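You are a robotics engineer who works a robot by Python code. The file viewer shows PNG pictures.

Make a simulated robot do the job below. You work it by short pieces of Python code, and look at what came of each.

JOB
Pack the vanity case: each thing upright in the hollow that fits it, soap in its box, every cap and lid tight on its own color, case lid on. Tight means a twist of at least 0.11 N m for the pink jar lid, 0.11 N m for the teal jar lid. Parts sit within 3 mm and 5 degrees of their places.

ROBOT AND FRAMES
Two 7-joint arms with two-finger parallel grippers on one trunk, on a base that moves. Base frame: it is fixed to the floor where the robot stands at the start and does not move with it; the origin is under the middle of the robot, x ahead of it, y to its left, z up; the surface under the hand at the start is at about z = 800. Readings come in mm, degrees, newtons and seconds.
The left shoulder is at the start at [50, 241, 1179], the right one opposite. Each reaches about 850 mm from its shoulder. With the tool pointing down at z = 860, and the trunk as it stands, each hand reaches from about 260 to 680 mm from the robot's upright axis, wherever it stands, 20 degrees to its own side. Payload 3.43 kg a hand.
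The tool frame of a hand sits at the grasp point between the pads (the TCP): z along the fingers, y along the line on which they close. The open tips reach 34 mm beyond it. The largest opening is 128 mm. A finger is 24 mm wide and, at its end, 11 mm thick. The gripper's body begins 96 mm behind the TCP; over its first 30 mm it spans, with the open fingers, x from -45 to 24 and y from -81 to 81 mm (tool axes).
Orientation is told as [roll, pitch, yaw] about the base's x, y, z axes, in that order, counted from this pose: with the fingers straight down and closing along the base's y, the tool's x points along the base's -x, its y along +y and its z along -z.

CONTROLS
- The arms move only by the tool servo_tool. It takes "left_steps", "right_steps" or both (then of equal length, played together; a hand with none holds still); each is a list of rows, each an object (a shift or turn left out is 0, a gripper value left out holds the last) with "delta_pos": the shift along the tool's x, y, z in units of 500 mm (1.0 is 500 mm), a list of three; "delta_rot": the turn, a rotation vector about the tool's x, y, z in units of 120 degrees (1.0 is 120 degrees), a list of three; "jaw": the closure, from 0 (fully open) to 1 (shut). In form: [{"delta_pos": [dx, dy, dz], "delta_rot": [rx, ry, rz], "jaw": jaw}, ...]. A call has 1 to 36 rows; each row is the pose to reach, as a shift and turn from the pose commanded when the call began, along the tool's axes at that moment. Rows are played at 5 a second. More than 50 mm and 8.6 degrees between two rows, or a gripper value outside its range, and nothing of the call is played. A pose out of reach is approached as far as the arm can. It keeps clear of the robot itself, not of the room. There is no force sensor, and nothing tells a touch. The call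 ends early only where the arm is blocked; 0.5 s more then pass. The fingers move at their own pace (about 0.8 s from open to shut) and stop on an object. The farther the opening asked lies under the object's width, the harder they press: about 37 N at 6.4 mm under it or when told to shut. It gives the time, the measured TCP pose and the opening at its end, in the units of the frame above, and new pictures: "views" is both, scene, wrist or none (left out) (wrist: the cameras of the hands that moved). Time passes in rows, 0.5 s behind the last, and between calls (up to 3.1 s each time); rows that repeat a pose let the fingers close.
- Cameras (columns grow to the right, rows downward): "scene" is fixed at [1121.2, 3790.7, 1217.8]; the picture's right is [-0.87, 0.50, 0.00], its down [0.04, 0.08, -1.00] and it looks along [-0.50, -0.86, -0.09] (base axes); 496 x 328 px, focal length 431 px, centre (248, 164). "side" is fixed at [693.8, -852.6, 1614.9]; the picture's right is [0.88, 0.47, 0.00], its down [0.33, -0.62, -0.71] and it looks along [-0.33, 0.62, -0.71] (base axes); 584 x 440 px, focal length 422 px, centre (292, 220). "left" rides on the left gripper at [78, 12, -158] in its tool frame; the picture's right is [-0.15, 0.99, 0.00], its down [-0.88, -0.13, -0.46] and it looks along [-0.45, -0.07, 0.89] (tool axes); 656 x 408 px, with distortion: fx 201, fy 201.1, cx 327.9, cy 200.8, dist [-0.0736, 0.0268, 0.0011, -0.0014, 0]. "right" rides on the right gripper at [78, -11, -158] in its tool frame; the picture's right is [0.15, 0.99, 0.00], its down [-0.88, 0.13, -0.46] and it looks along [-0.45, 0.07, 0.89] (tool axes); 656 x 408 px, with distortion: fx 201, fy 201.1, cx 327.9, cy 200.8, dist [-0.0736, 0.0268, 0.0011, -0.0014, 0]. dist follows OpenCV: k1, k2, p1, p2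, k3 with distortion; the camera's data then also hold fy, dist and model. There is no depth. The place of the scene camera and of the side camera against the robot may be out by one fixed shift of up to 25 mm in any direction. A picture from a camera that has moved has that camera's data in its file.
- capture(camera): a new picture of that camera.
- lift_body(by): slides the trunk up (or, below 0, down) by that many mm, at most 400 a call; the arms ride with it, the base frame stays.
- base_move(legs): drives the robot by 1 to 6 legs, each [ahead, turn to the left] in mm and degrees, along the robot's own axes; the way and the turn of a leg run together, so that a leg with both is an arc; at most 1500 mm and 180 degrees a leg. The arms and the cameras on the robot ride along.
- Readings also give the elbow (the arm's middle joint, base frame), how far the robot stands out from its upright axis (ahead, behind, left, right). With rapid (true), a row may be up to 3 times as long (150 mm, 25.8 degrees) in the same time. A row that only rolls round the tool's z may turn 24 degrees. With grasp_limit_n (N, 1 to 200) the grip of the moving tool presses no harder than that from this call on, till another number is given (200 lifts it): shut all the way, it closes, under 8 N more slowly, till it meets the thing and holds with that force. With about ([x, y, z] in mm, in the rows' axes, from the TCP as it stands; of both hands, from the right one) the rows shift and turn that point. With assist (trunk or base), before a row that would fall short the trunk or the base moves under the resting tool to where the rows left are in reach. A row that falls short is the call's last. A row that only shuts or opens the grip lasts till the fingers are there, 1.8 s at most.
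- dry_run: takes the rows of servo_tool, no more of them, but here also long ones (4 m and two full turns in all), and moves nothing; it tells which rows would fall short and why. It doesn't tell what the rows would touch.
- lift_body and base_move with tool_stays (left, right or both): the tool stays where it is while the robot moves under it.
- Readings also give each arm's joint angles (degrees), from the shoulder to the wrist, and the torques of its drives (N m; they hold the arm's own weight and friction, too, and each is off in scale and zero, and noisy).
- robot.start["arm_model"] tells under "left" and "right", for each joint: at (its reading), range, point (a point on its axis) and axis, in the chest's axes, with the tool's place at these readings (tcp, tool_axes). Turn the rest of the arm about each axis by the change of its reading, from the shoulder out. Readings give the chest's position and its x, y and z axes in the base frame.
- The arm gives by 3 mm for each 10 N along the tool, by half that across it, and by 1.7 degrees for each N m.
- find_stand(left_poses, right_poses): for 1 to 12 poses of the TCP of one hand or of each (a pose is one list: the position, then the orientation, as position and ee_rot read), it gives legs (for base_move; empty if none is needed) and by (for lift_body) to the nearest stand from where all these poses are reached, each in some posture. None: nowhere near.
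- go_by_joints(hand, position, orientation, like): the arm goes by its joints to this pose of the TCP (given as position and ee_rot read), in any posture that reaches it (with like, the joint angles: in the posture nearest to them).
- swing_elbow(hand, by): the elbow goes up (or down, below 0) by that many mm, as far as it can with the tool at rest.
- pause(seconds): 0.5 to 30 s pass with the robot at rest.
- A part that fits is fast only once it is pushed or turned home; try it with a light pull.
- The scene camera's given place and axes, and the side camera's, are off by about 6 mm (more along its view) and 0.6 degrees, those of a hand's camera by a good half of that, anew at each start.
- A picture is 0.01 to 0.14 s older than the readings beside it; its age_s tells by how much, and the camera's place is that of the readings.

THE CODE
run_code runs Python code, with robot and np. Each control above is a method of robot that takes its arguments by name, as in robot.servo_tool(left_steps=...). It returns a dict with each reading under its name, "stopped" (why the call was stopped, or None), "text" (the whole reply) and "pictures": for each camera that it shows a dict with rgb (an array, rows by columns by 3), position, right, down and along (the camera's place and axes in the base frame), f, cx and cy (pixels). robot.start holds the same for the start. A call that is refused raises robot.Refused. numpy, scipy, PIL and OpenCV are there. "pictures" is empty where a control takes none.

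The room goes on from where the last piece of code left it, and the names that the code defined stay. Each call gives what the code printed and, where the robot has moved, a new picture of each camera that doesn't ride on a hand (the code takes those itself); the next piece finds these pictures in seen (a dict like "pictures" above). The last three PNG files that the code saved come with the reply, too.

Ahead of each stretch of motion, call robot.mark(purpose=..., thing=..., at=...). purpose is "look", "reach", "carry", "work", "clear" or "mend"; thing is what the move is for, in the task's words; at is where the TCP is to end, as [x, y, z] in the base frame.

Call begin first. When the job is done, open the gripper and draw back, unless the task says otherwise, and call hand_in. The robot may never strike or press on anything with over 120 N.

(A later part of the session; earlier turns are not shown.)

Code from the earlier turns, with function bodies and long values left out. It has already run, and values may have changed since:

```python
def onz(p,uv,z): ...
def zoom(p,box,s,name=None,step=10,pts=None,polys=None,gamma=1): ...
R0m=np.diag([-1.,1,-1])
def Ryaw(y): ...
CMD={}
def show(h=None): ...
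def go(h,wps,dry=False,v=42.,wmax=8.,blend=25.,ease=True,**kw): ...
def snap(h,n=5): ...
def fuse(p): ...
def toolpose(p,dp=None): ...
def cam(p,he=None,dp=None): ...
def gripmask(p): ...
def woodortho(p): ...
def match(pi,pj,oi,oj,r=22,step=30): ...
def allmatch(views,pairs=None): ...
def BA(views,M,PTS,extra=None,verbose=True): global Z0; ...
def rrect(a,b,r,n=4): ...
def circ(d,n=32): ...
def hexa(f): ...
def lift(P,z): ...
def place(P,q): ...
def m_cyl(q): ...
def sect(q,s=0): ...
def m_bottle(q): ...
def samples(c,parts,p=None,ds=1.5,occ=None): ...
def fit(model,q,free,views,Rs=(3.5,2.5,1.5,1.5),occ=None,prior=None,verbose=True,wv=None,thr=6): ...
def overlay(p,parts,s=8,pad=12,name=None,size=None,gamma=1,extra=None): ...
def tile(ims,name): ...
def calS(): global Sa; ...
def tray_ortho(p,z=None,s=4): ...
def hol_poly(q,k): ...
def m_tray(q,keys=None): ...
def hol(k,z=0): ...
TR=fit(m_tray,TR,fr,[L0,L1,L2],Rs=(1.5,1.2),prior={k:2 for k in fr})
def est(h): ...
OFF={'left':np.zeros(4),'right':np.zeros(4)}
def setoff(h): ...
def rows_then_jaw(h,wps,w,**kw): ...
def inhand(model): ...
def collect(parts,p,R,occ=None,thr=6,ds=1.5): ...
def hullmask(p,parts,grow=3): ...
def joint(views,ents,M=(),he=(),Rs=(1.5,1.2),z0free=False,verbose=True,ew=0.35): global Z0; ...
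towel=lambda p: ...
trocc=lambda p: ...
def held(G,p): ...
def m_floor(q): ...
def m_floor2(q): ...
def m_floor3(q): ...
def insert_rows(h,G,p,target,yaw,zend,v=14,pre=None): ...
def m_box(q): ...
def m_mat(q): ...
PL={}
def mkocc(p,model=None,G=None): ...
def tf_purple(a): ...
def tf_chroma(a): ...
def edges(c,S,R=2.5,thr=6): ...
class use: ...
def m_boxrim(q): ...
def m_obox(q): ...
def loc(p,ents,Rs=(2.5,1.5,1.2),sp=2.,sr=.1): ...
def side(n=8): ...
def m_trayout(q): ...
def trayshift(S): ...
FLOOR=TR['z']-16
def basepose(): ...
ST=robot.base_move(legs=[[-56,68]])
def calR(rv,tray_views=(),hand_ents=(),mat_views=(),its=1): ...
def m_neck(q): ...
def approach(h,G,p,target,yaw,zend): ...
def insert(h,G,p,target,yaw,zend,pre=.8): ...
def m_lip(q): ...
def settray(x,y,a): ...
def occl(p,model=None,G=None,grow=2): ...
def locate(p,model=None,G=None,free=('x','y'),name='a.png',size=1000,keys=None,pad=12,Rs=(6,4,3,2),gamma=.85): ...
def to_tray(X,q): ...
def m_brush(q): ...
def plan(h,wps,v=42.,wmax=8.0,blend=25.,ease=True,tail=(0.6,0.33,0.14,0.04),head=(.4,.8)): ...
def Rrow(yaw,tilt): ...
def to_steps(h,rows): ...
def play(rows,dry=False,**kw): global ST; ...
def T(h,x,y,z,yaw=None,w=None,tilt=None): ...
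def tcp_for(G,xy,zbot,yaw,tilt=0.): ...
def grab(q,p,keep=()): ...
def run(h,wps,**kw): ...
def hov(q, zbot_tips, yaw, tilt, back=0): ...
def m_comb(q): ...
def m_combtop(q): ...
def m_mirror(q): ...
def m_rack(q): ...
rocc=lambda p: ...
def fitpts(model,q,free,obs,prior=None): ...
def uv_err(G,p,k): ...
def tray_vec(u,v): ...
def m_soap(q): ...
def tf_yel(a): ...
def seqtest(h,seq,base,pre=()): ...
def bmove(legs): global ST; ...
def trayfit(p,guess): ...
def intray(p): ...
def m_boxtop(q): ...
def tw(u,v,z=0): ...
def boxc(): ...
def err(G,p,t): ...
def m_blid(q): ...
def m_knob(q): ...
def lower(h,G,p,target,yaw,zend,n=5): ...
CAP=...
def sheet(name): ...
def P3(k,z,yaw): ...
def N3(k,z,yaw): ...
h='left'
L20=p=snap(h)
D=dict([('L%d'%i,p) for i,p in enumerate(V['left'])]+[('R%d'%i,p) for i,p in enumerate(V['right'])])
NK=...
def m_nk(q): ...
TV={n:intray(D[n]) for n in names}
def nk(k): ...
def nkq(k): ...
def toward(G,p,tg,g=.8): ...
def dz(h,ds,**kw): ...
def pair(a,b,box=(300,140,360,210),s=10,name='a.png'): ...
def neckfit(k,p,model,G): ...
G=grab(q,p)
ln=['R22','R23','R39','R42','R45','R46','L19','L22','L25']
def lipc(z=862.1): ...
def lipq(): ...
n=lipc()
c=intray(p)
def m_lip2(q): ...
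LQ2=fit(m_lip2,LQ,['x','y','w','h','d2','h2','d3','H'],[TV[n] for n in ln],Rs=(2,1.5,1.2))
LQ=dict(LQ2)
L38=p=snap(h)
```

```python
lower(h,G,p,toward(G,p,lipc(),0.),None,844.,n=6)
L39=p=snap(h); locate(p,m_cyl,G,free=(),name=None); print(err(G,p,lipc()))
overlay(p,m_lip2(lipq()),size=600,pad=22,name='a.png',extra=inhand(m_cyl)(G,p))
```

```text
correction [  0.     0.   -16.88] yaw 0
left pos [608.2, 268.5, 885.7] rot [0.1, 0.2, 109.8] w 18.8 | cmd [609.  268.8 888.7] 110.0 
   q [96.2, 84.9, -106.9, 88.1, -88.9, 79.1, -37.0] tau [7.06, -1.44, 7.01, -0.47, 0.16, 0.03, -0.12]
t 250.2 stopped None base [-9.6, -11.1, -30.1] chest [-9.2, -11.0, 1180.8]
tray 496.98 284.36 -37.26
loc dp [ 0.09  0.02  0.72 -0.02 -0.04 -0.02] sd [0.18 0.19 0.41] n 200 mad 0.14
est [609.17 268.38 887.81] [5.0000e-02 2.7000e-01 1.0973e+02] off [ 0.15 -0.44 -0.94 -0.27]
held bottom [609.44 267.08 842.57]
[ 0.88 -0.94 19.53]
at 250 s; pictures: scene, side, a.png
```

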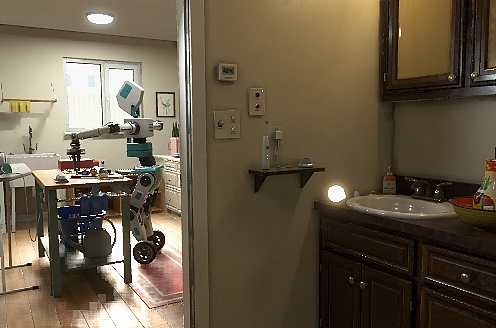

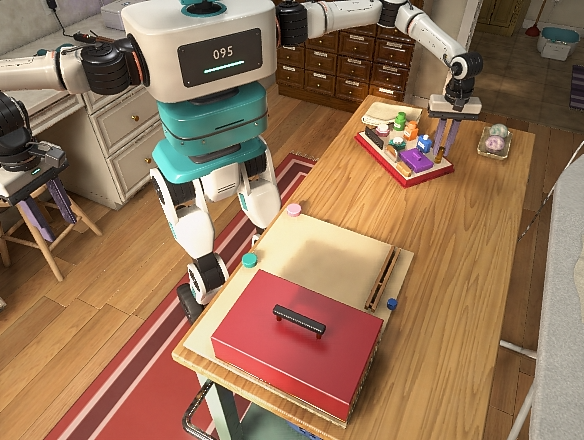

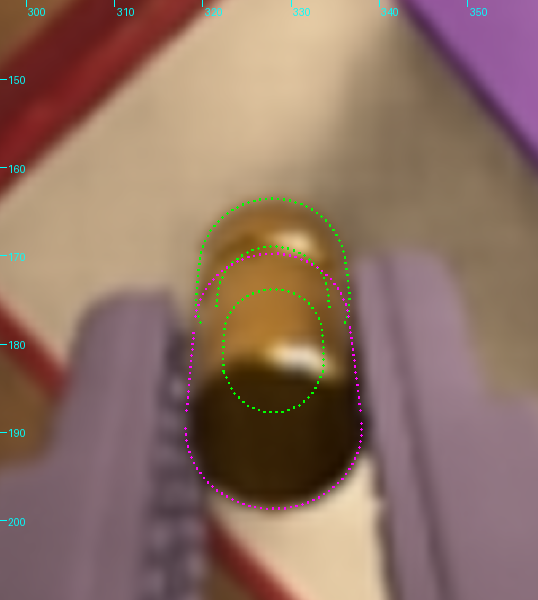

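```python
robot.mark(purpose='work',thing='lipstick cap',at=[609,268,881.5])
dz(h,[-3,-6.5,-10,-11.5])
L40=p=snap(h); locate(p,m_cyl,G,free=(),name=None); e=err(G,p,lipc()); print(e, OFF[h])
if e[2]>23 and OFF[h][2]>4.5:
    dz(h,np.array([.3,.6,.88,1])*(OFF[h][2]+7))
    L41=p=snap(h); locate(p,m_cyl,G,free=(),name=None); print(err(G,p,lipc()))
    pair(L40,L41)
    for n,pp in (('L39',L39),('L40',L40),('L41',L41)): print(n,np.asarray(pp['rgb'],float)[160:176,325:329,1].mean(1).round(0))
```

```text
left pos [608.9, 268.2, 881.4] rot [0.0, 0.3, 109.7] w 18.8 | cmd [609.  268.8 877.2] 110.0 
   q [95.2, 84.4, -107.1, 87.6, -88.7, 77.9, -37.2] tau [3.43, 0.0, 3.28, -0.8, -0.11, -0.35, -0.11]
t 251.1 stopped None base [-9.7, -11.0, -30.1] chest [-10.0, -10.9, 1178.7]
tray 496.13 284.15 -37.19
loc dp [-0.07 -0.03  0.11 -0.02 -0.05 -0.  ] sd [0.18 0.18 0.41] n 205 mad 0.15
est [609.19 267.58 882.46] [-2.0000e-02  3.3000e-01  1.0971e+02] off [ 0.17 -1.25  5.22 -0.29]
held bottom [609.52 266.25 837.23]
[-0.31 -0.88 24.87] [ 0.17084552 -1.24696081  5.22021689 -0.28612646]
left pos [607.9, 269.4, 887.3] rot [0.1, 0.3, 109.8] w 18.8 | cmd [609.  268.8 889.5] 110.0 
   q [95.8, 85.0, -106.2, 88.2, -88.9, 79.4, -37.0] tau [7.38, -1.15, 6.31, -0.53, 0.1, -0.11, -0.02]
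t 252.2 stopped None base [-9.6, -11.1, -30.1] chest [-8.2, -10.9, 1179.6]
tray 496.78 285.78 -37.2
loc dp [ 0.3   0.19  1.22 -0.02 -0.03 -0.02] sd [0.18 0.18 0.41] n 201 mad 0.11
est [609.03 269.9  889.23] [4.0000e-02 3.1000e-01 1.0973e+02] off [ 0.01  1.07 -0.24 -0.27]
held bottom [609.31 268.57 843.99]
[ 0.82 -0.93 18.11]
L39 [165. 160. 158. 146. 118. 100. 103. 107. 110.  99. 103. 112. 115. 119.
 119. 118.]
L40 [170. 167. 165. 163. 163. 157. 133. 108. 104. 107. 108. 111. 114. 119.
 120. 119.]
L41 [167. 162. 160. 143. 107.  93. 101. 108. 112. 114. 112. 114. 117. 119.
 120. 118.]
at 252 s; pictures: scene, side, a.png
```

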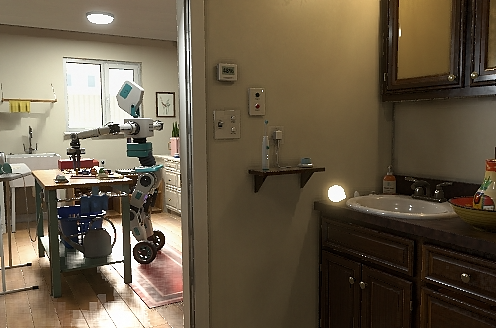

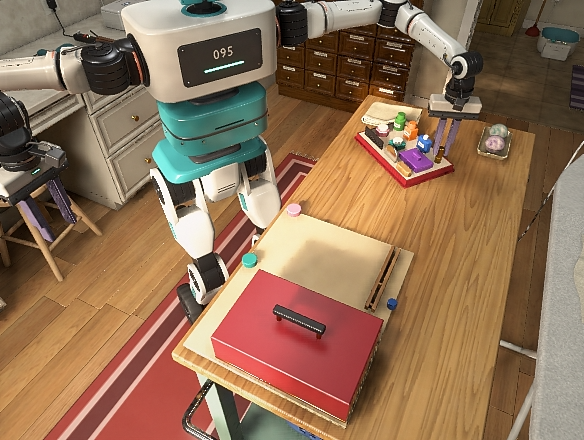

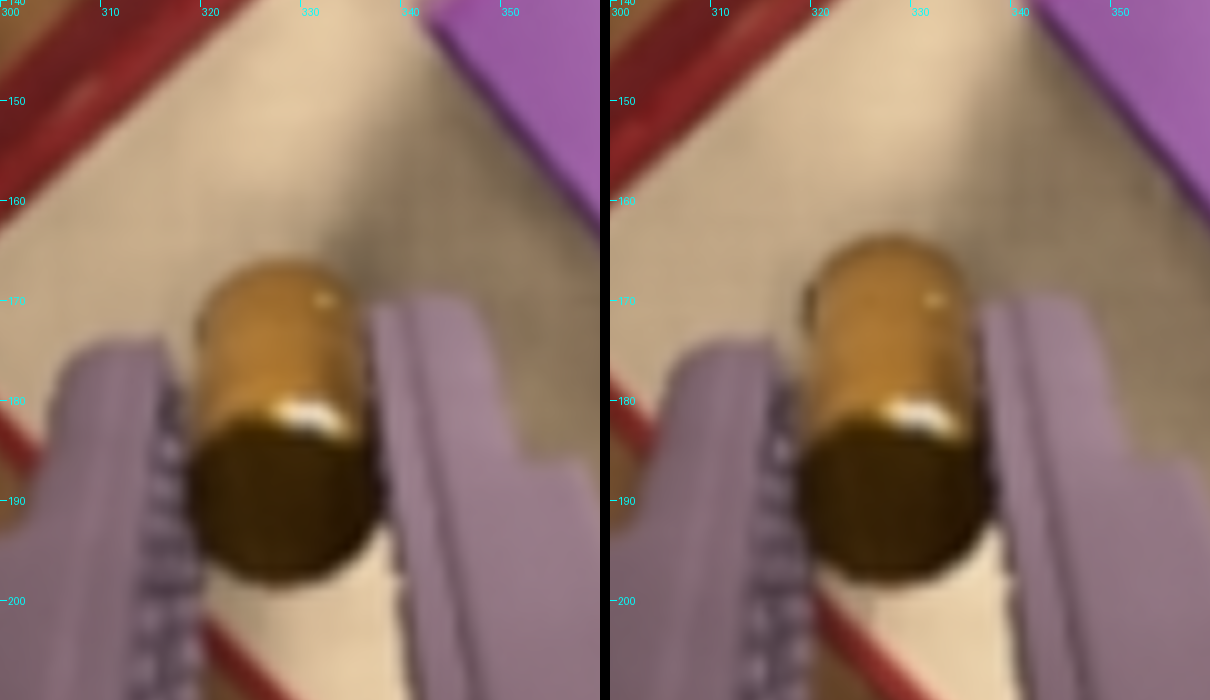

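```python
robot.mark(purpose='clear',thing='lipstick cap',at=[609,268,882])
c=CMD[h]; x,y,z=c['p']; yw=c['yaw']
play({h:np.array([[x,y,z-3,yw,0],[x,y,z-6.3,yw,0],[x,y,z-7.5,yw,0],[x,y,z-7.5,yw,32]])}); show(h)
PL['lip']=(m_cyl,dict(x=lipc()[0],y=lipc()[1],z=FLOOR,d=19.2,h=59))
q=CAP['pink']; robot.mark(purpose='reach',thing='pink jar lid',at=[q['x'],q['y'],846])
ok=run(h,[(x,y,945,yw,34),(q['x']+45,q['y']+55,930,165,56),(q['x']+.5,q['y'],878,175,56)],blend=[35,70])
L42=p=snap(h); setoff(h)
q2=fit(m_cyl,q,['x','y'],[p],Rs=(2.5,1.5,1.5))
overlay(p,m_cyl(q2),size=700,pad=25,name='a.png')
```

```text
left pos [606.7, 268.5, 880.6] rot [0.3, -0.1, 109.8] w 32.6 | cmd [609.  268.8 882. ] 110.0 
   q [94.8, 84.4, -106.7, 87.8, -88.9, 78.4, -36.9] tau [6.84, -1.41, 6.78, -0.44, 0.13, -0.05, -0.12]
t 253.5 stopped None base [-9.6, -11.1, -30.1] chest [-8.3, -10.9, 1179.6]
17 rows: every row is in reach
left pos [317.5, -111.4, 877.3] rot [0.0, -0.1, 174.9] w 55.8 | cmd [ 315.7 -112.4  878. ] 175.0 
   q [92.7, 27.6, -105.7, 121.4, -95.5, 76.5, 119.3] tau [10.47, -0.05, 5.43, 0.5, 0.12, -0.04, -0.12]
t 257.2 stopped None base [-9.6, -11.1, -30.1] chest [-8.6, -11.2, 1178.0]
est [ 317.62 -112.14  877.9 ] [-4.0000e-02 -7.0000e-02  1.7497e+02] off [ 1.92  0.26 -0.1  -0.03]
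{'x': 314.91, 'y': -114.34} n [58] rms 0.89
at 257 s; pictures: scene, side, a.png
```

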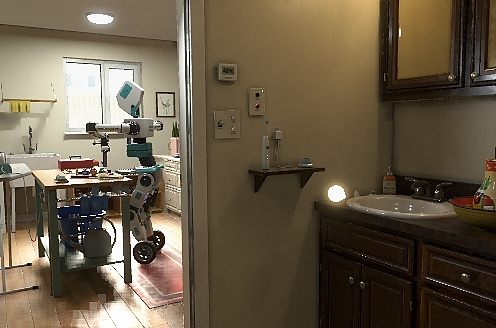

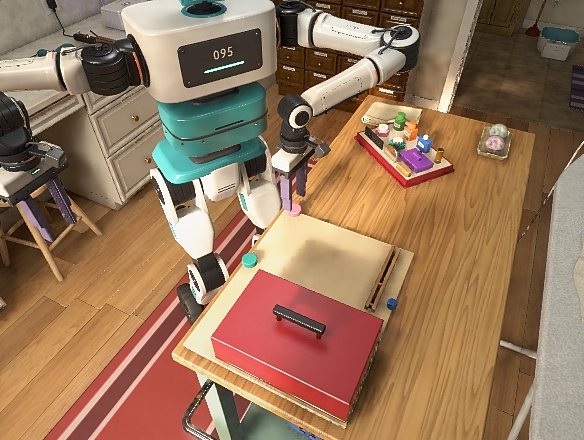

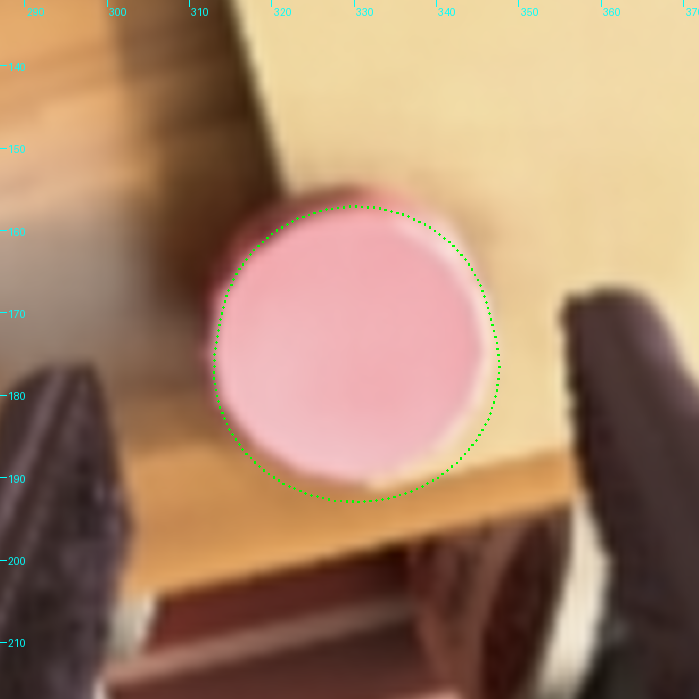

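```python
def tf_pink(a): a=np.asarray(a,np.float32); v=((a[...,0]+a[...,2])/2-a[...,1])/(a.sum(2)+40)*2000; return np.repeat(v[...,None],3,2)
print(onz(cam(p),[329.05,174],822))
with use(tf_pink):
    q3=fit(m_cyl,dict(q,x=317.5,y=-113),['x','y','d'],[p],Rs=(2.5,1.5,1.5))
    q4=fit(m_cyl,q3,['x','y','d','h'],[p,D['R51'],D['L14'],D['L19']],Rs=(2.5,1.5,1.5))
overlay(p,m_cyl(q3),size=600,pad=12,name='a.png')
```

```text
[ 319.0980393  -113.88245288  822.        ]
{'x': 318.6, 'y': -112.53, 'd': 39.38} n [74] rms 0.84
{'x': 318.21, 'y': -112.27, 'd': 39.65, 'h': 13.6} n [75, 64, 19, 89] rms 1.01
at 257 s; pictures: a.png
```

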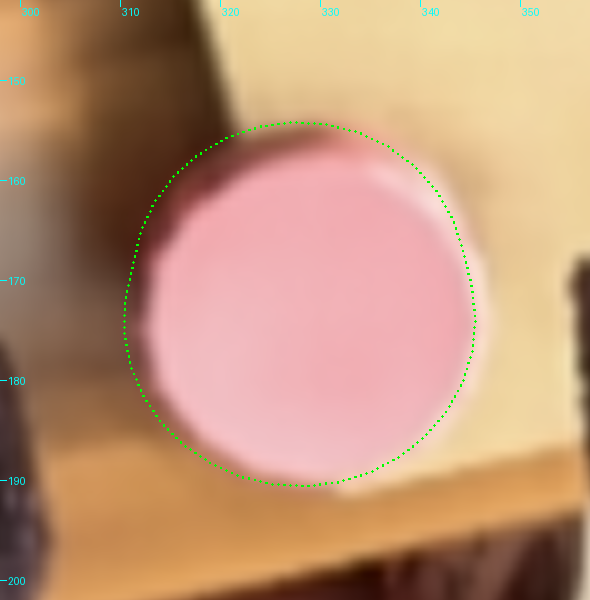

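```python
q.update(x=318.5,y=-113.5,z=808,d=39,h=14)
rows=rows_then_jaw(h,[T(h,q['x'],q['y'],846,175,50)],0,v=16)
play({h:rows},grasp_limit_n=14); show(h)
L43=p=snap(h); setoff(h)
G=grab(q,p); print(G); G.update(y=0.15)
overlay(p,inhand(m_cyl)(G,p),size=700,pad=16,name='a.png')
```

```text
left pos [316.6, -113.6, 847.1] rot [0.0, -0.2, 175.2] w 39.0 | cmd [ 316.6 -113.8  846.1] 175.0 
   q [89.4, 26.1, -108.9, 119.1, -99.9, 73.6, 119.6] tau [11.15, -0.09, 5.47, 0.87, 0.04, 0.01, -0.1]
t 261.3 stopped None base [-9.6, -11.1, -30.1] chest [-8.3, -9.9, 1180.5]
est [ 317.04 -114.22  847.48] [  0.    -0.19 175.02] off [ 0.46 -0.46  1.38 -0.01]
{'x': np.float64(-1.5239003501771655), 'y': np.float64(-0.8422176264204236), 'z': np.float64(-39.473215688302844), 'd': 39, 'h': 14, 'a': np.float64(-175.02351775254292), 'ry': np.float64(0.18757704463899608), 'rx': np.float64(-0.000962335361616587)}
at 261 s; pictures: scene, side, a.png
```

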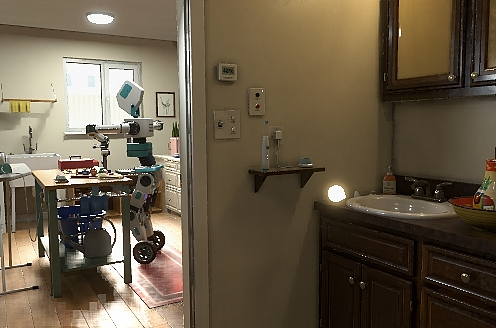

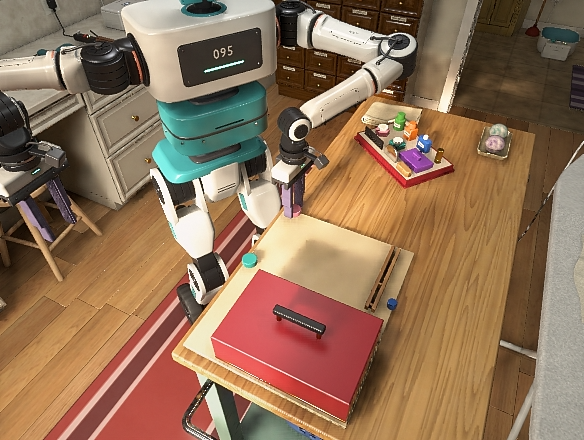

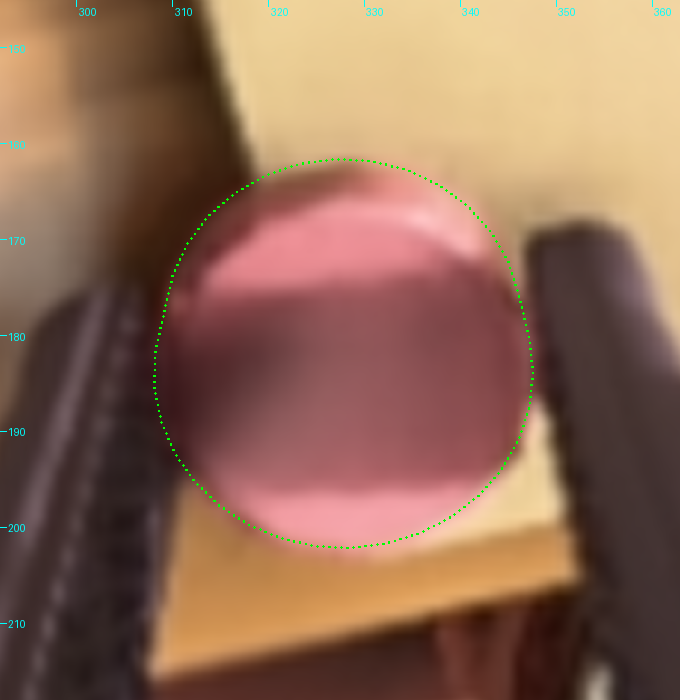

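```python
c=cam(L20); Rt,pt=toolpose(L20)
def ontool(c,uv,Rt,pt,x0):
    A=onz(c,uv,700); o=Rt.T@(c['position']-pt); d=Rt.T@(A-pt)-o; return o+d*(x0-o[0])/d[0]
for uv in ([346.5,170],[357,169],[362.5,184],[371,184.5],[375,192]): print(uv,ontool(c,uv,Rt,pt,12).round(1))
zoom(c,(330,150,430,260),8,name='a.png')
G.update(x=-1.1)
n=nk('pink'); OFF[h]=np.array([0,0,0,0.])
wps=[(320,-110,905,178),(455,90,950,235),T(h,n[0]+8,n[1]-45,940,295),T(h,n[0],n[1],910,305)]
go(h,wps,dry=True,blend=[40,120,30])
```

```text
[346.5, 170] [12.  20.3 31.4]
[357, 169] [12.  30.5 30. ]
[362.5, 184] [12.  29.9 -7.6]
[371, 184.5] [ 12.   36.2 -10.8]
[375, 192] [ 12.   36.3 -25. ]
21 rows: every row is in reach
at 261 s; pictures: scene, side, a.png
```

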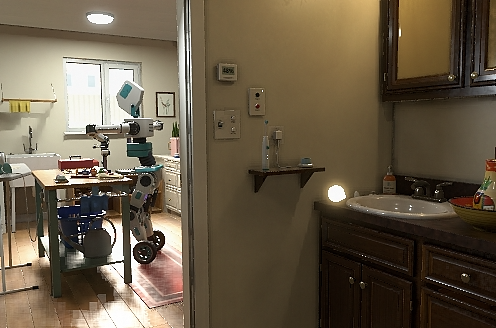

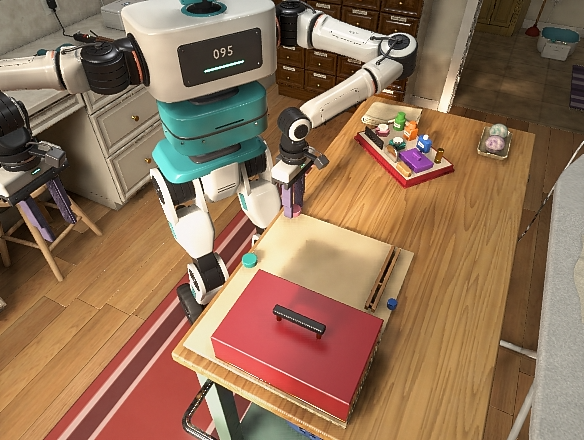

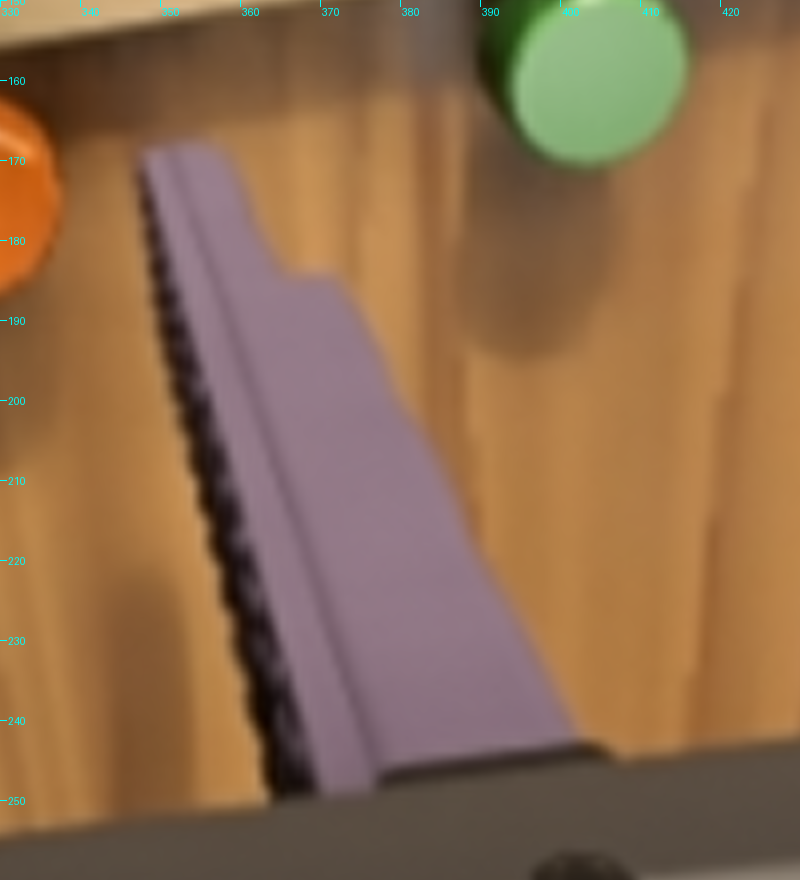

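```python
robot.mark(purpose='carry',thing='pink jar lid',at=[n[0],n[1],882])
go(h,wps,blend=[40,120,30]); show(h)
L44=p=snap(h); locate(p,m_cyl,G,free=(),name='b.png',size=900); print(err(G,p,nk('pink')))
nf=neckfit('pink',p,m_cyl,G)
overlay(p,m_nk(nkq('pink')),size=700,pad=25,name='a.png',extra=inhand(m_cyl)(G,p))
```

```text
left pos [410.3, 335.1, 908.6] rot [-0.4, 0.0, -55.0] w 39.0 | cmd [411.7 335.2 910. ] 305.0 
   q [105.1, 126.5, -105.2, 127.7, -98.5, 93.3, 157.3] tau [-0.22, -2.56, 5.34, 0.4, 0.11, -0.06, -0.17]
t 266.7 stopped None base [-9.6, -11.1, -30.1] chest [-7.5, -9.8, 1180.3]
tray 496.07 284.54 -37.23
loc dp [ 0.01  0.01 -0.15 -0.01 -0.01 -0.  ] sd [0.2  0.2  0.48] n 153 mad 0.11
est [410.11 334.74 909.32] [ -0.4   -0.06 -54.97] off [-1.64 -0.48 -0.68  0.03]
held bottom [409.4  335.54 869.85]
[  2.23  -0.19 -18.98]
model -97.63 -12.03
{'x': -98.34, 'y': -11.01} n [35] rms 0.57
at 267 s; pictures: scene, side, b.png, a.png
```

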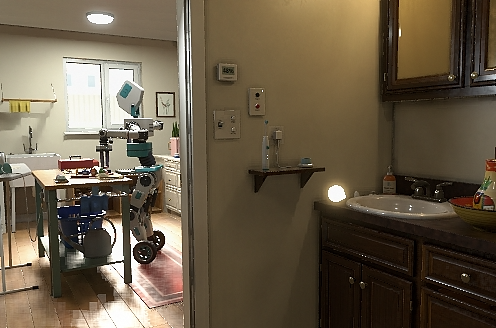

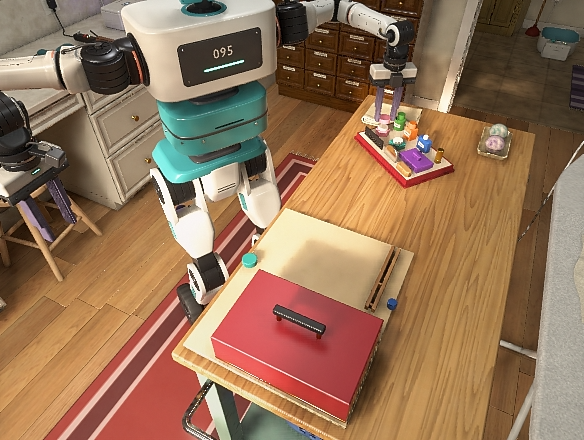

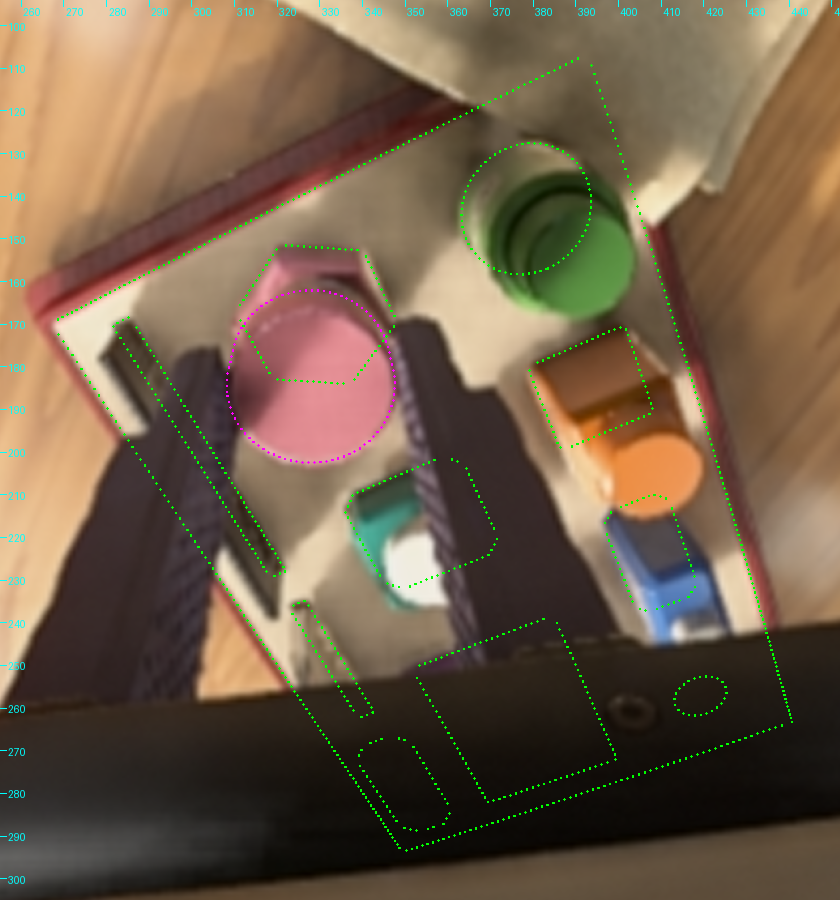

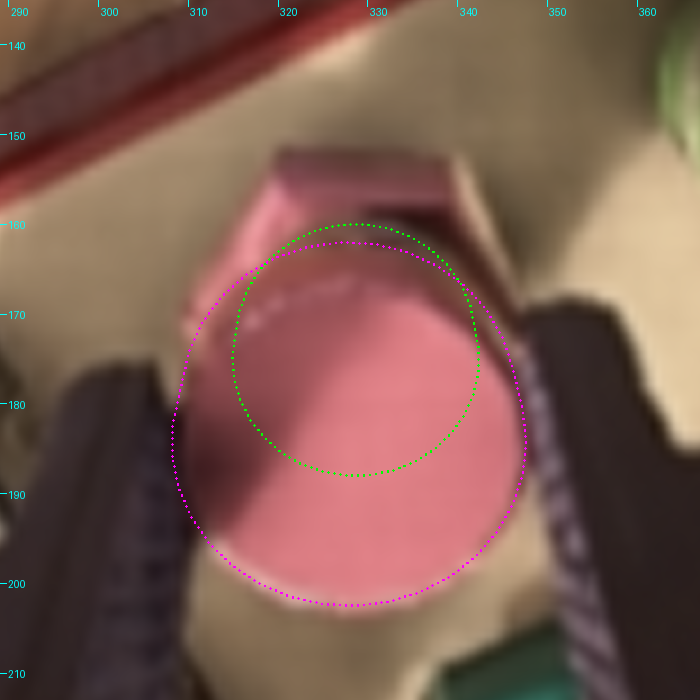

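```python
NK['pink'].update(x=-97.7,y=-11.8)
approach(h,G,p,toward(G,p,nk('pink'),.65),None,853.3)
L45=p=snap(h); locate(p,m_cyl,G,free=(),name=None); print(err(G,p,nk('pink')))
overlay(p,m_nk(nkq('pink')),size=600,pad=22,name='a.png',extra=inhand(m_cyl)(G,p))
```

```text
correction [  1.13  -0.83 -16.55] yaw 0
left pos [411.6, 334.6, 891.7] rot [-0.3, 0.1, -55.0] w 39.0 | cmd [412.9 334.4 893.5] 305.0 
   q [104.4, 125.7, -108.4, 127.0, -100.5, 89.9, 157.8] tau [-1.01, -2.66, 5.08, 0.76, -0.01, -0.04, -0.07]
t 268.4 stopped None base [-9.6, -11.1, -30.1] chest [-7.5, -9.8, 1180.3]
tray 496.41 284.69 -37.28
loc dp [ 0.06  0.01 -0.35 -0.   -0.01  0.01] sd [0.2  0.18 0.5 ] n 143 mad 0.07
est [413.07 333.33 892.38] [ -0.24   0.06 -55.03] off [ 0.19 -1.06 -1.08 -0.03]
held bottom [412.4  334.26 852.91]
[-0.84 -0.35 -2.04]
at 268 s; pictures: scene, side, a.png
```

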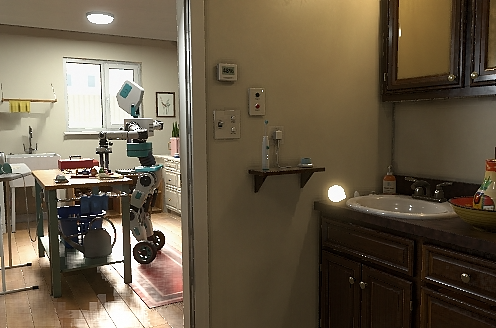

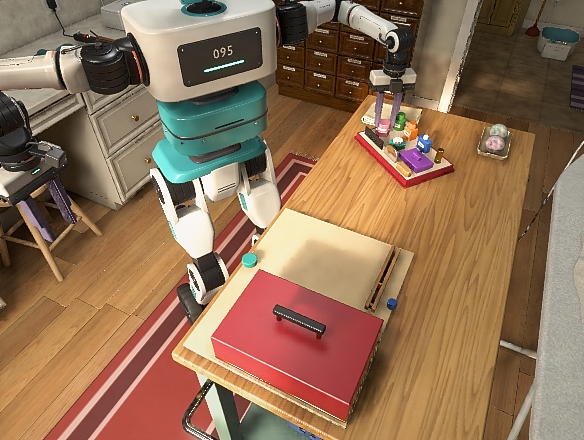

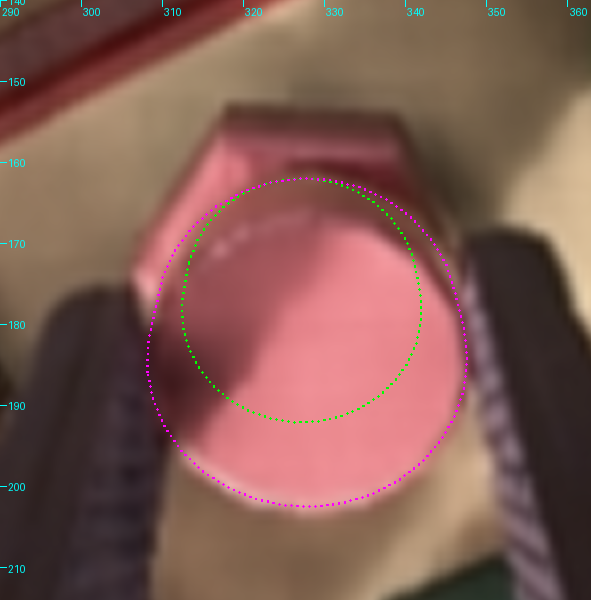

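```python
lower(h,G,p,toward(G,p,nk('pink'),.25),None,844.5)
L46=p=snap(h); locate(p,m_cyl,G,free=(),name=None); print(err(G,p,nk('pink')))
overlay(p,m_nk(nkq('pink')),size=600,pad=22,name='a.png',extra=inhand(m_cyl)(G,p))
```

```text
correction [-0.22  0.06 -8.41] yaw 0
left pos [411.6, 333.4, 885.2] rot [-0.4, 0.1, -55.0] w 39.0 | cmd [412.7 334.5 885. ] 305.0 
   q [105.3, 125.9, -110.4, 126.7, -101.6, 89.3, 157.6] tau [-1.37, -2.51, 5.52, 0.9, 0.16, -0.02, -0.12]
t 269.9 stopped None base [-9.6, -11.1, -30.1] chest [-7.6, -9.8, 1180.7]
tray 496.62 284.45 -37.33
loc dp [ 0.04 -0.01 -0.24 -0.   -0.    0.01] sd [0.2  0.17 0.52] n 138 mad 0.06
est [412.55 332.97 885.84] [ -0.32   0.07 -55.02] off [-0.11 -1.48  0.79 -0.02]
held bottom [411.84 333.87 846.37]
[-0.32  0.32  4.5 ]
at 270 s; pictures: scene, side, a.png
```

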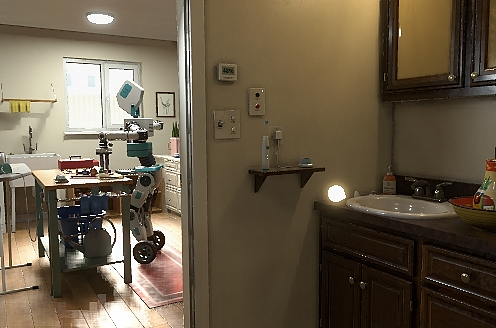

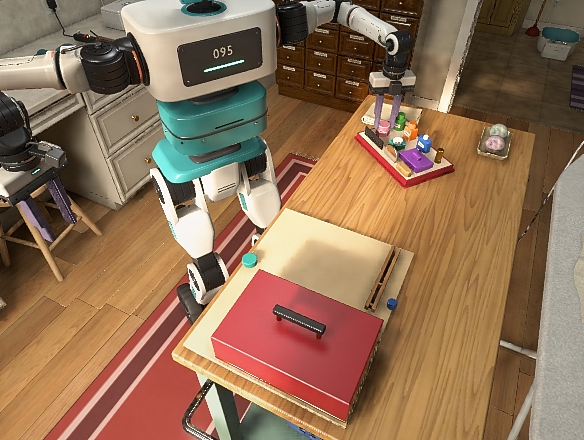

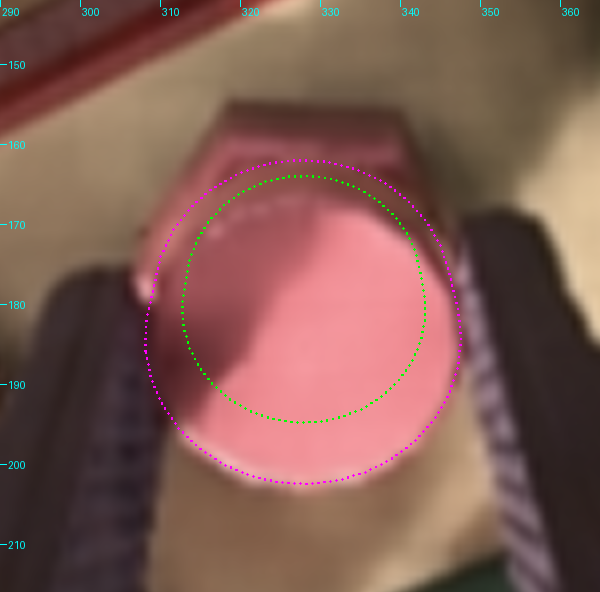

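```python
dz(h,[-1.5,-3,-3.5])
L47=p=snap(h); locate(p,m_cyl,G,free=(),name=None); print(err(G,p,nk('pink')))
pair(L46,L47)
```

```text
left pos [412.9, 334.5, 883.9] rot [-0.3, 0.1, -55.0] w 39.0 | cmd [412.7 334.5 881.5] 305.0 
   q [105.2, 125.9, -110.6, 126.5, -101.7, 88.9, 157.4] tau [-2.06, -2.34, 4.07, 0.57, -0.35, -0.44, -0.11]
t 270.7 stopped None base [-9.7, -11.1, -30.1] chest [-8.3, -11.6, 1180.3]
tray 496.32 284.97 -37.43
loc dp [-0.22 -0.08  0.73 -0.    0.   -0.  ] sd [0.23 0.18 0.62] n 134 mad 0.09
est [412.19 333.73 884.79] [ -0.32   0.11 -55.01] off [-0.47 -0.72  3.24 -0.01]
held bottom [411.46 334.65 845.32]
[-0.11  0.32  5.55]
at 271 s; pictures: scene, side, a.png
```

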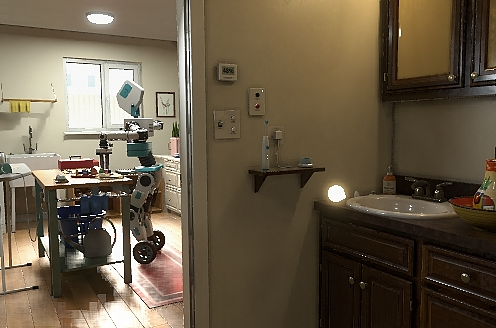

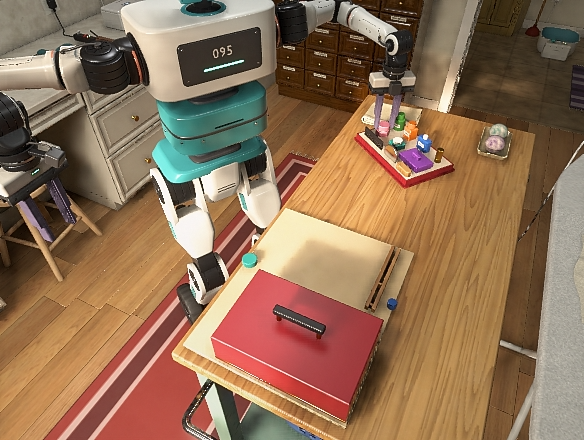

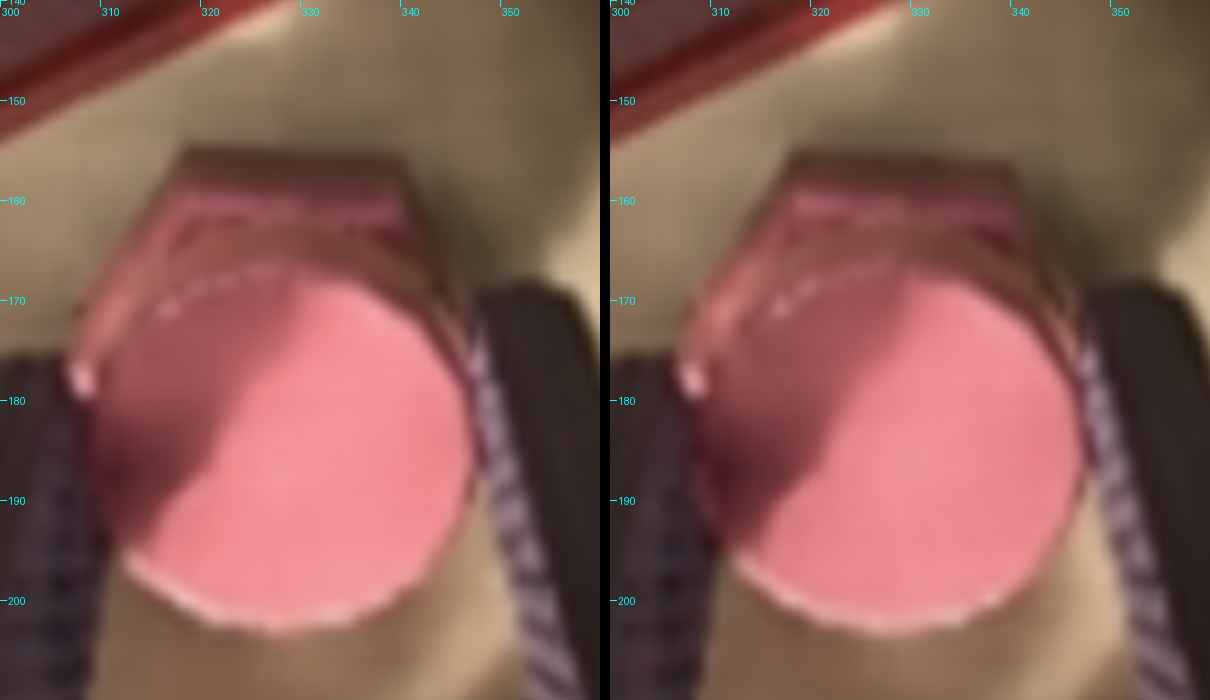

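```python
def screw(h,G,deg,dzz=0.,step=16.,ease=True,dxy=(0,0),**kw):
    c=CMD[h]; g=np.array([G['x'],G['y'],0]); ctr=c['p']+(Ryaw(c['yaw'])@R0m)@g
    for st in (step,8.):
        if ease and abs(deg)>2*st:
            n=max(0,int(np.ceil(abs(deg)/st-1.9))); prof=np.r_[.4,.8,np.ones(n),.5,.2]
        else: prof=np.ones(max(1,int(np.ceil(abs(deg)/st))))
        f=np.cumsum(prof)/prof.sum(); rows=[]
        for t in f:
            yw=c['yaw']-deg*t; pp=ctr+np.array([dxy[0]*t,dxy[1]*t,dzz*t])-(Ryaw(yw)@R0m)@g; rows.append([*pp,yw,c['w']])
        try: play({h:np.array(rows)},**kw); break
        except robot.Refused as e: print('refused',e)
    show(h)
def m_hex(q): return m_bottle(dict(q,z=824.8,h=q['h']-16))[-1:]
def jaryaw(p,k,model,G):
    q=dict(PL[k][1]); q.pop('nd',None); q.update(z=824.8,h=NK[k]['h']-16,bv=2.5,bb=0.01)
    m=hullmask(p,inhand(model)(G,p),2) if model else None
    r=fit(m_bottle,q,['x','y','a'],[p],Rs=(2,1.5,1.2),occ=(lambda p_:m) if model else None,verbose=False,prior=dict(x=1,y=1,a=5))
    print(k,'yaw in hollow',round(r['a']-TR['a'],1),'offset',(np.array([r['x'],r['y']])-hol(NK[k]['k'])[:2]).round(2)); return r
r=jaryaw(L47,'pink',m_cyl,G)
robot.mark(purpose='work',thing='pink jar lid',at=[411.5,334.6,881.5])
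screw(h,G,170,-.8)
L48=p=snap(h); locate(p,m_cyl,G,free=(),name=None); print(err(G,p,nk('pink')))
r=jaryaw(p,'pink',m_cyl,G)
overlay(p,m_bottle(r),size=700,pad=22,name='a.png',extra=inhand(m_cyl)(G,p))
```

```text
pink yaw in hollow 0.2 offset [-1.48  0.56]
left pos [411.0, 336.8, 881.8] rot [0.3, 0.1, 134.9] w 39.1 | cmd [411.5 336.3 880.7] 135.0 
   q [93.0, 124.5, -104.0, 126.9, -98.1, 81.7, -11.8] tau [-1.71, -0.21, 4.46, -0.22, -0.42, -0.15, -0.13]
t 274.3 stopped None base [-9.6, -11.1, -30.1] chest [-8.6, -10.9, 1174.9]
tray 496.89 284.86 -37.31
loc dp [-0.02  0.02 -0.03 -0.02 -0.02 -0.  ] sd [0.36 0.27 0.21] n 282 mad 0.08
est [411.55 335.81 882.59] [  0.2    0.19 134.88] off [ 0.07 -0.52  1.84 -0.12]
held bottom [412.21 334.73 843.12]
[-0.12 -0.15  7.74]
pink yaw in hollow -1.0 offset [ 0.19 -0.43]
at 274 s; pictures: scene, side, a.png
```

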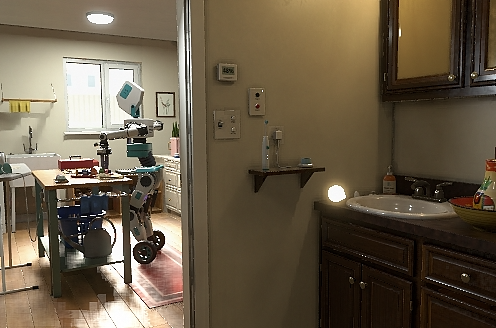

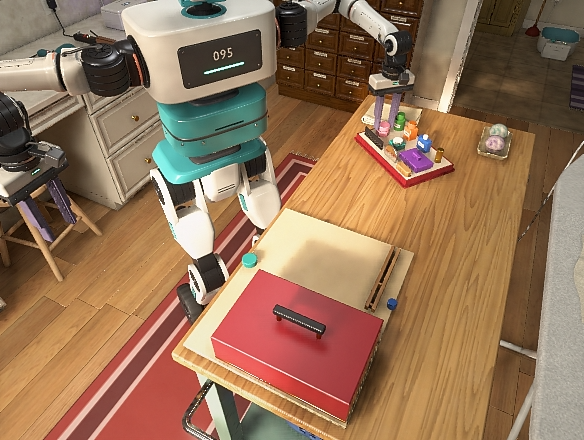

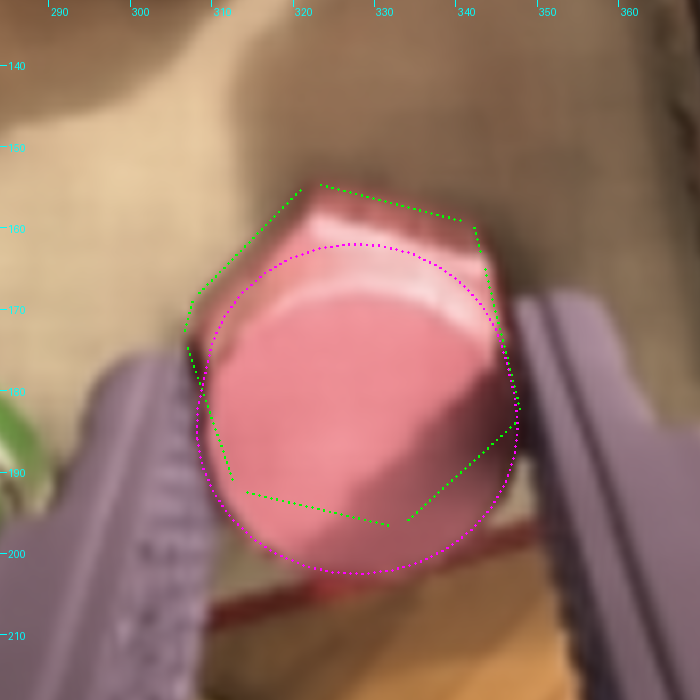

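```python
def state(k,name=None):
    global p
    p=snap(h); locate(p,m_cyl,G,free=(),name=None); print('err',err(G,p,nk(k)),'j7',ST[h+'_joint torques'][6],'yaw',round(CMD[h]['yaw'],1))
    r=jaryaw(p,k,m_cyl,G)
    if name: overlay(p,m_bottle(r),size=600,pad=22,name=name,extra=inhand(m_cyl)(G,p))
    return p
screw(h,G,85,-.6); L49=state('pink','a.png')
```

```text
left pos [411.6, 336.3, 880.9] rot [-0.1, 0.1, 50.0] w 39.1 | cmd [413.  336.2 880.1] 50.0 
   q [88.1, 123.5, -101.6, 126.6, -97.0, 78.7, -96.3] tau [-0.45, 0.3, 4.89, 0.44, -0.05, -0.3, -0.07]
t 276.6 stopped None base [-9.6, -11.1, -30.1] chest [-9.1, -10.1, 1177.2]
tray 496.24 285.37 -37.42
loc dp [ 0.    0.05 -0.77 -0.    0.01 -0.  ] sd [0.16 0.13 0.36] n 218 mad 0.07
est [412.45 336.24 880.88] [-0.07  0.1  49.95] off [-0.53  0.05  0.73 -0.05]
held bottom [411.62 335.4  841.41]
err [-0.09 -0.11  9.46] j7 -0.07 yaw 50.0
pink yaw in hollow -1.3 offset [-2.16 -0.42]
at 277 s; pictures: scene, side, a.png
```

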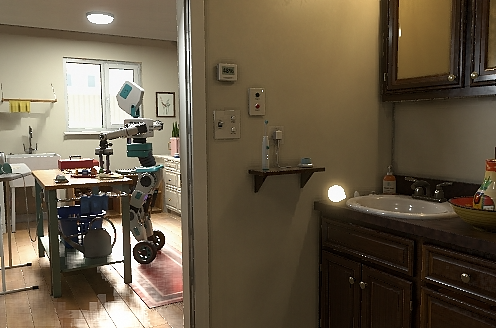

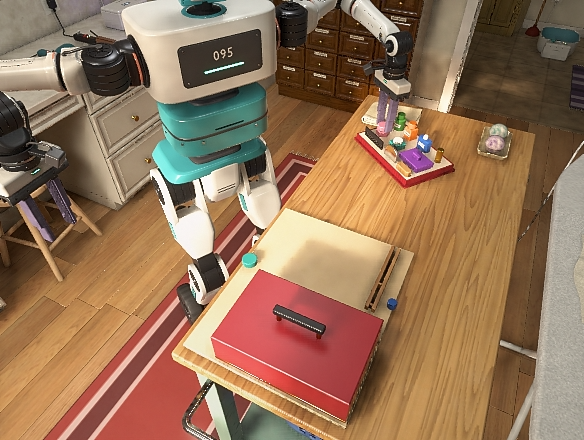

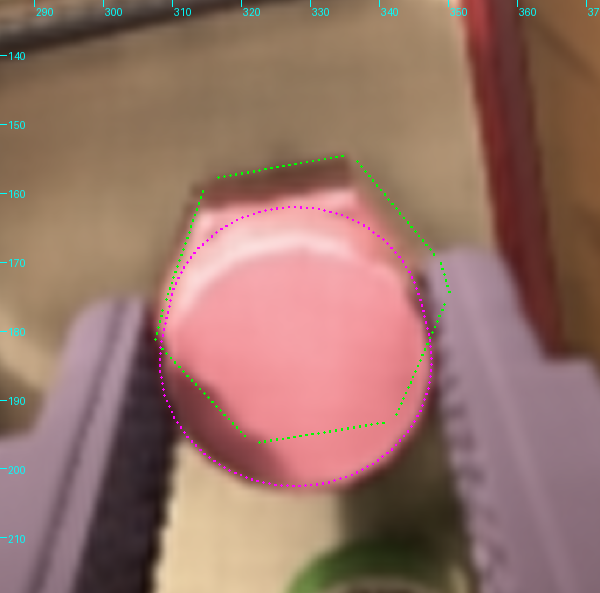

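```python
J7=[]
for i in range(3):
    screw(h,G,22,-.2,step=12,ease=False); J7.append(ST[h+'_joint torques'][6])
    if abs(J7[-1]+.1)>.2: break
print(J7); L50=state('pink','a.png')
```

```text
left pos [412.7, 334.9, 880.3] rot [0.4, -0.1, 28.0] w 39.1 | cmd [413.2 335.8 879.9] 28.0 
   q [87.5, 122.9, -101.6, 126.7, -97.5, 78.6, -117.4] tau [-0.73, 0.16, 4.78, 0.89, 0.23, -0.71, -0.12]
t 277.3 stopped None base [-9.6, -11.0, -30.1] chest [-9.4, -11.6, 1177.8]
left pos [413.1, 335.2, 880.1] rot [-0.1, 0.2, 5.8] w 39.1 | cmd [413.3 335.4 879.7] 6.0 
   q [87.7, 122.8, -102.2, 126.2, -97.2, 78.2, -140.1] tau [-0.83, 0.52, 5.02, 0.41, 0.1, -0.19, -0.17]
t 278.8 stopped None base [-9.6, -11.0, -30.1] chest [-8.5, -11.1, 1180.4]
left pos [413.2, 334.5, 879.9] rot [0.2, 0.2, -16.0] w 39.1 | cmd [413.2 335.  879.5] -16.0 
   q [85.5, 122.6, -100.3, 126.6, -96.7, 77.6, -161.3] tau [-1.08, -0.14, 5.09, 0.29, -0.1, -0.47, -0.09]
t 279.8 stopped None base [-9.6, -11.0, -30.1] chest [-8.7, -11.8, 1177.5]
[-0.12, -0.17, -0.09]
tray 496.16 284.73 -37.77
loc dp [-0.  0. -0.  0.  0.  0.] sd [0.14 0.33 0.96] n 127 mad 0.09
est [412.79 333.93 880.78] [  0.23   0.22 -16.04] off [-0.38 -1.06  1.23 -0.04]
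held bottom [411.67 334.57 841.31]
err [-0.39  0.54  9.55] j7 -0.09 yaw -16.0
pink yaw in hollow -1.2 offset [-1.72  0.22]
at 280 s; pictures: scene, side, a.png
```

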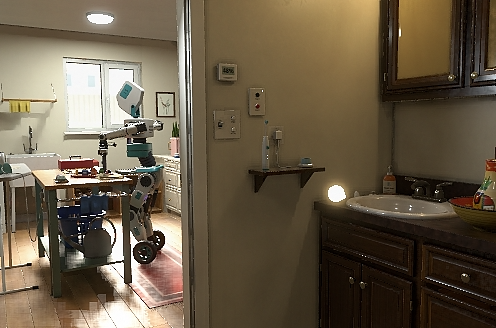

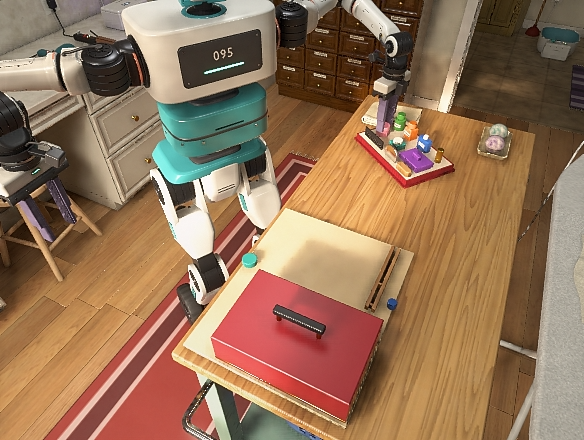

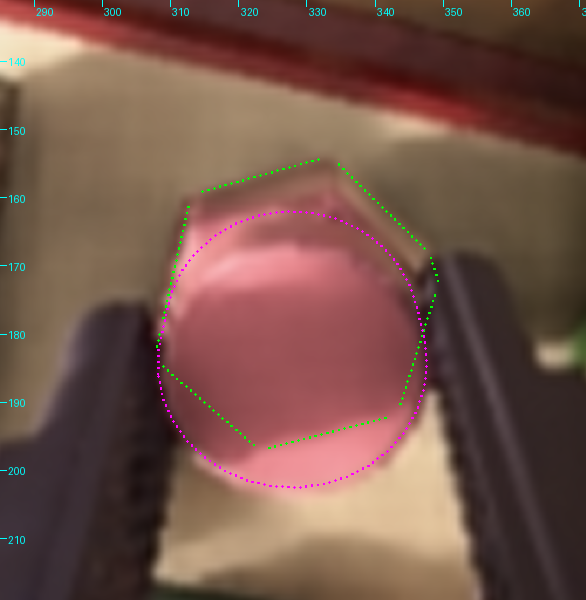

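```python
c=CMD[h]; ctr=c['p']+(Ryaw(c['yaw'])@R0m)@np.array([G['x'],G['y'],0])
def rewind(h,G,deg,wopen,dzz=0.):
    c=CMD[h]; ctr=c['p']+(Ryaw(c['yaw'])@R0m)@np.array([G['x'],G['y'],0]); p0=c['p'].copy(); y0=c['yaw']
    n=max(0,int(np.ceil(deg/18-1.9))); prof=np.r_[.4,.8,np.ones(n),.5,.2]; f=np.cumsum(prof)/prof.sum()
    rows=[[*p0,y0,wopen]]+[[*(p0+(ctr+[0,0,dzz]-p0)*t),y0+deg*t,wopen] for t in f]
    play({h:np.array(rows)}); show(h); G.update(x=0.,y=.15,z=G['z']-dzz)
rewind(h,G,150,48,-.7)
L51=p=snap(h); locate(p,m_cyl,G,free=(),name=None); print('err',err(G,p,nk('pink')))
r=jaryaw(p,'pink',m_cyl,G); overlay(p,m_bottle(r),size=700,pad=22,name='a.png',extra=inhand(m_cyl)(G,p))
```

```text
left pos [411.9, 336.3, 879.0] rot [0.3, 0.0, 134.3] w 48.0 | cmd [412.2 335.4 878.8] 134.0 
   q [93.6, 124.0, -105.3, 126.4, -98.7, 81.5, -12.1] tau [-1.69, -0.21, 5.11, 0.19, 0.12, -0.12, -0.14]
t 282.8 stopped None base [-9.6, -11.0, -30.1] chest [-8.5, -10.2, 1178.1]
tray 496.67 285.34 -37.55
loc dp [-0.11  0.07 -0.07 -0.05 -0.06  0.01] sd [0.3  0.23 0.23] n 291 mad 0.1
est [412.53 335.78 879.56] [2.8000e-01 6.0000e-02 1.3431e+02] off [0.37 0.34 0.71 0.31]
held bottom [412.31 335.51 840.78]
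err [-0.24 -0.16 10.08]
pink yaw in hollow 0.5 offset [ 1.29 -0.18]
at 283 s; pictures: scene, side, a.png
```

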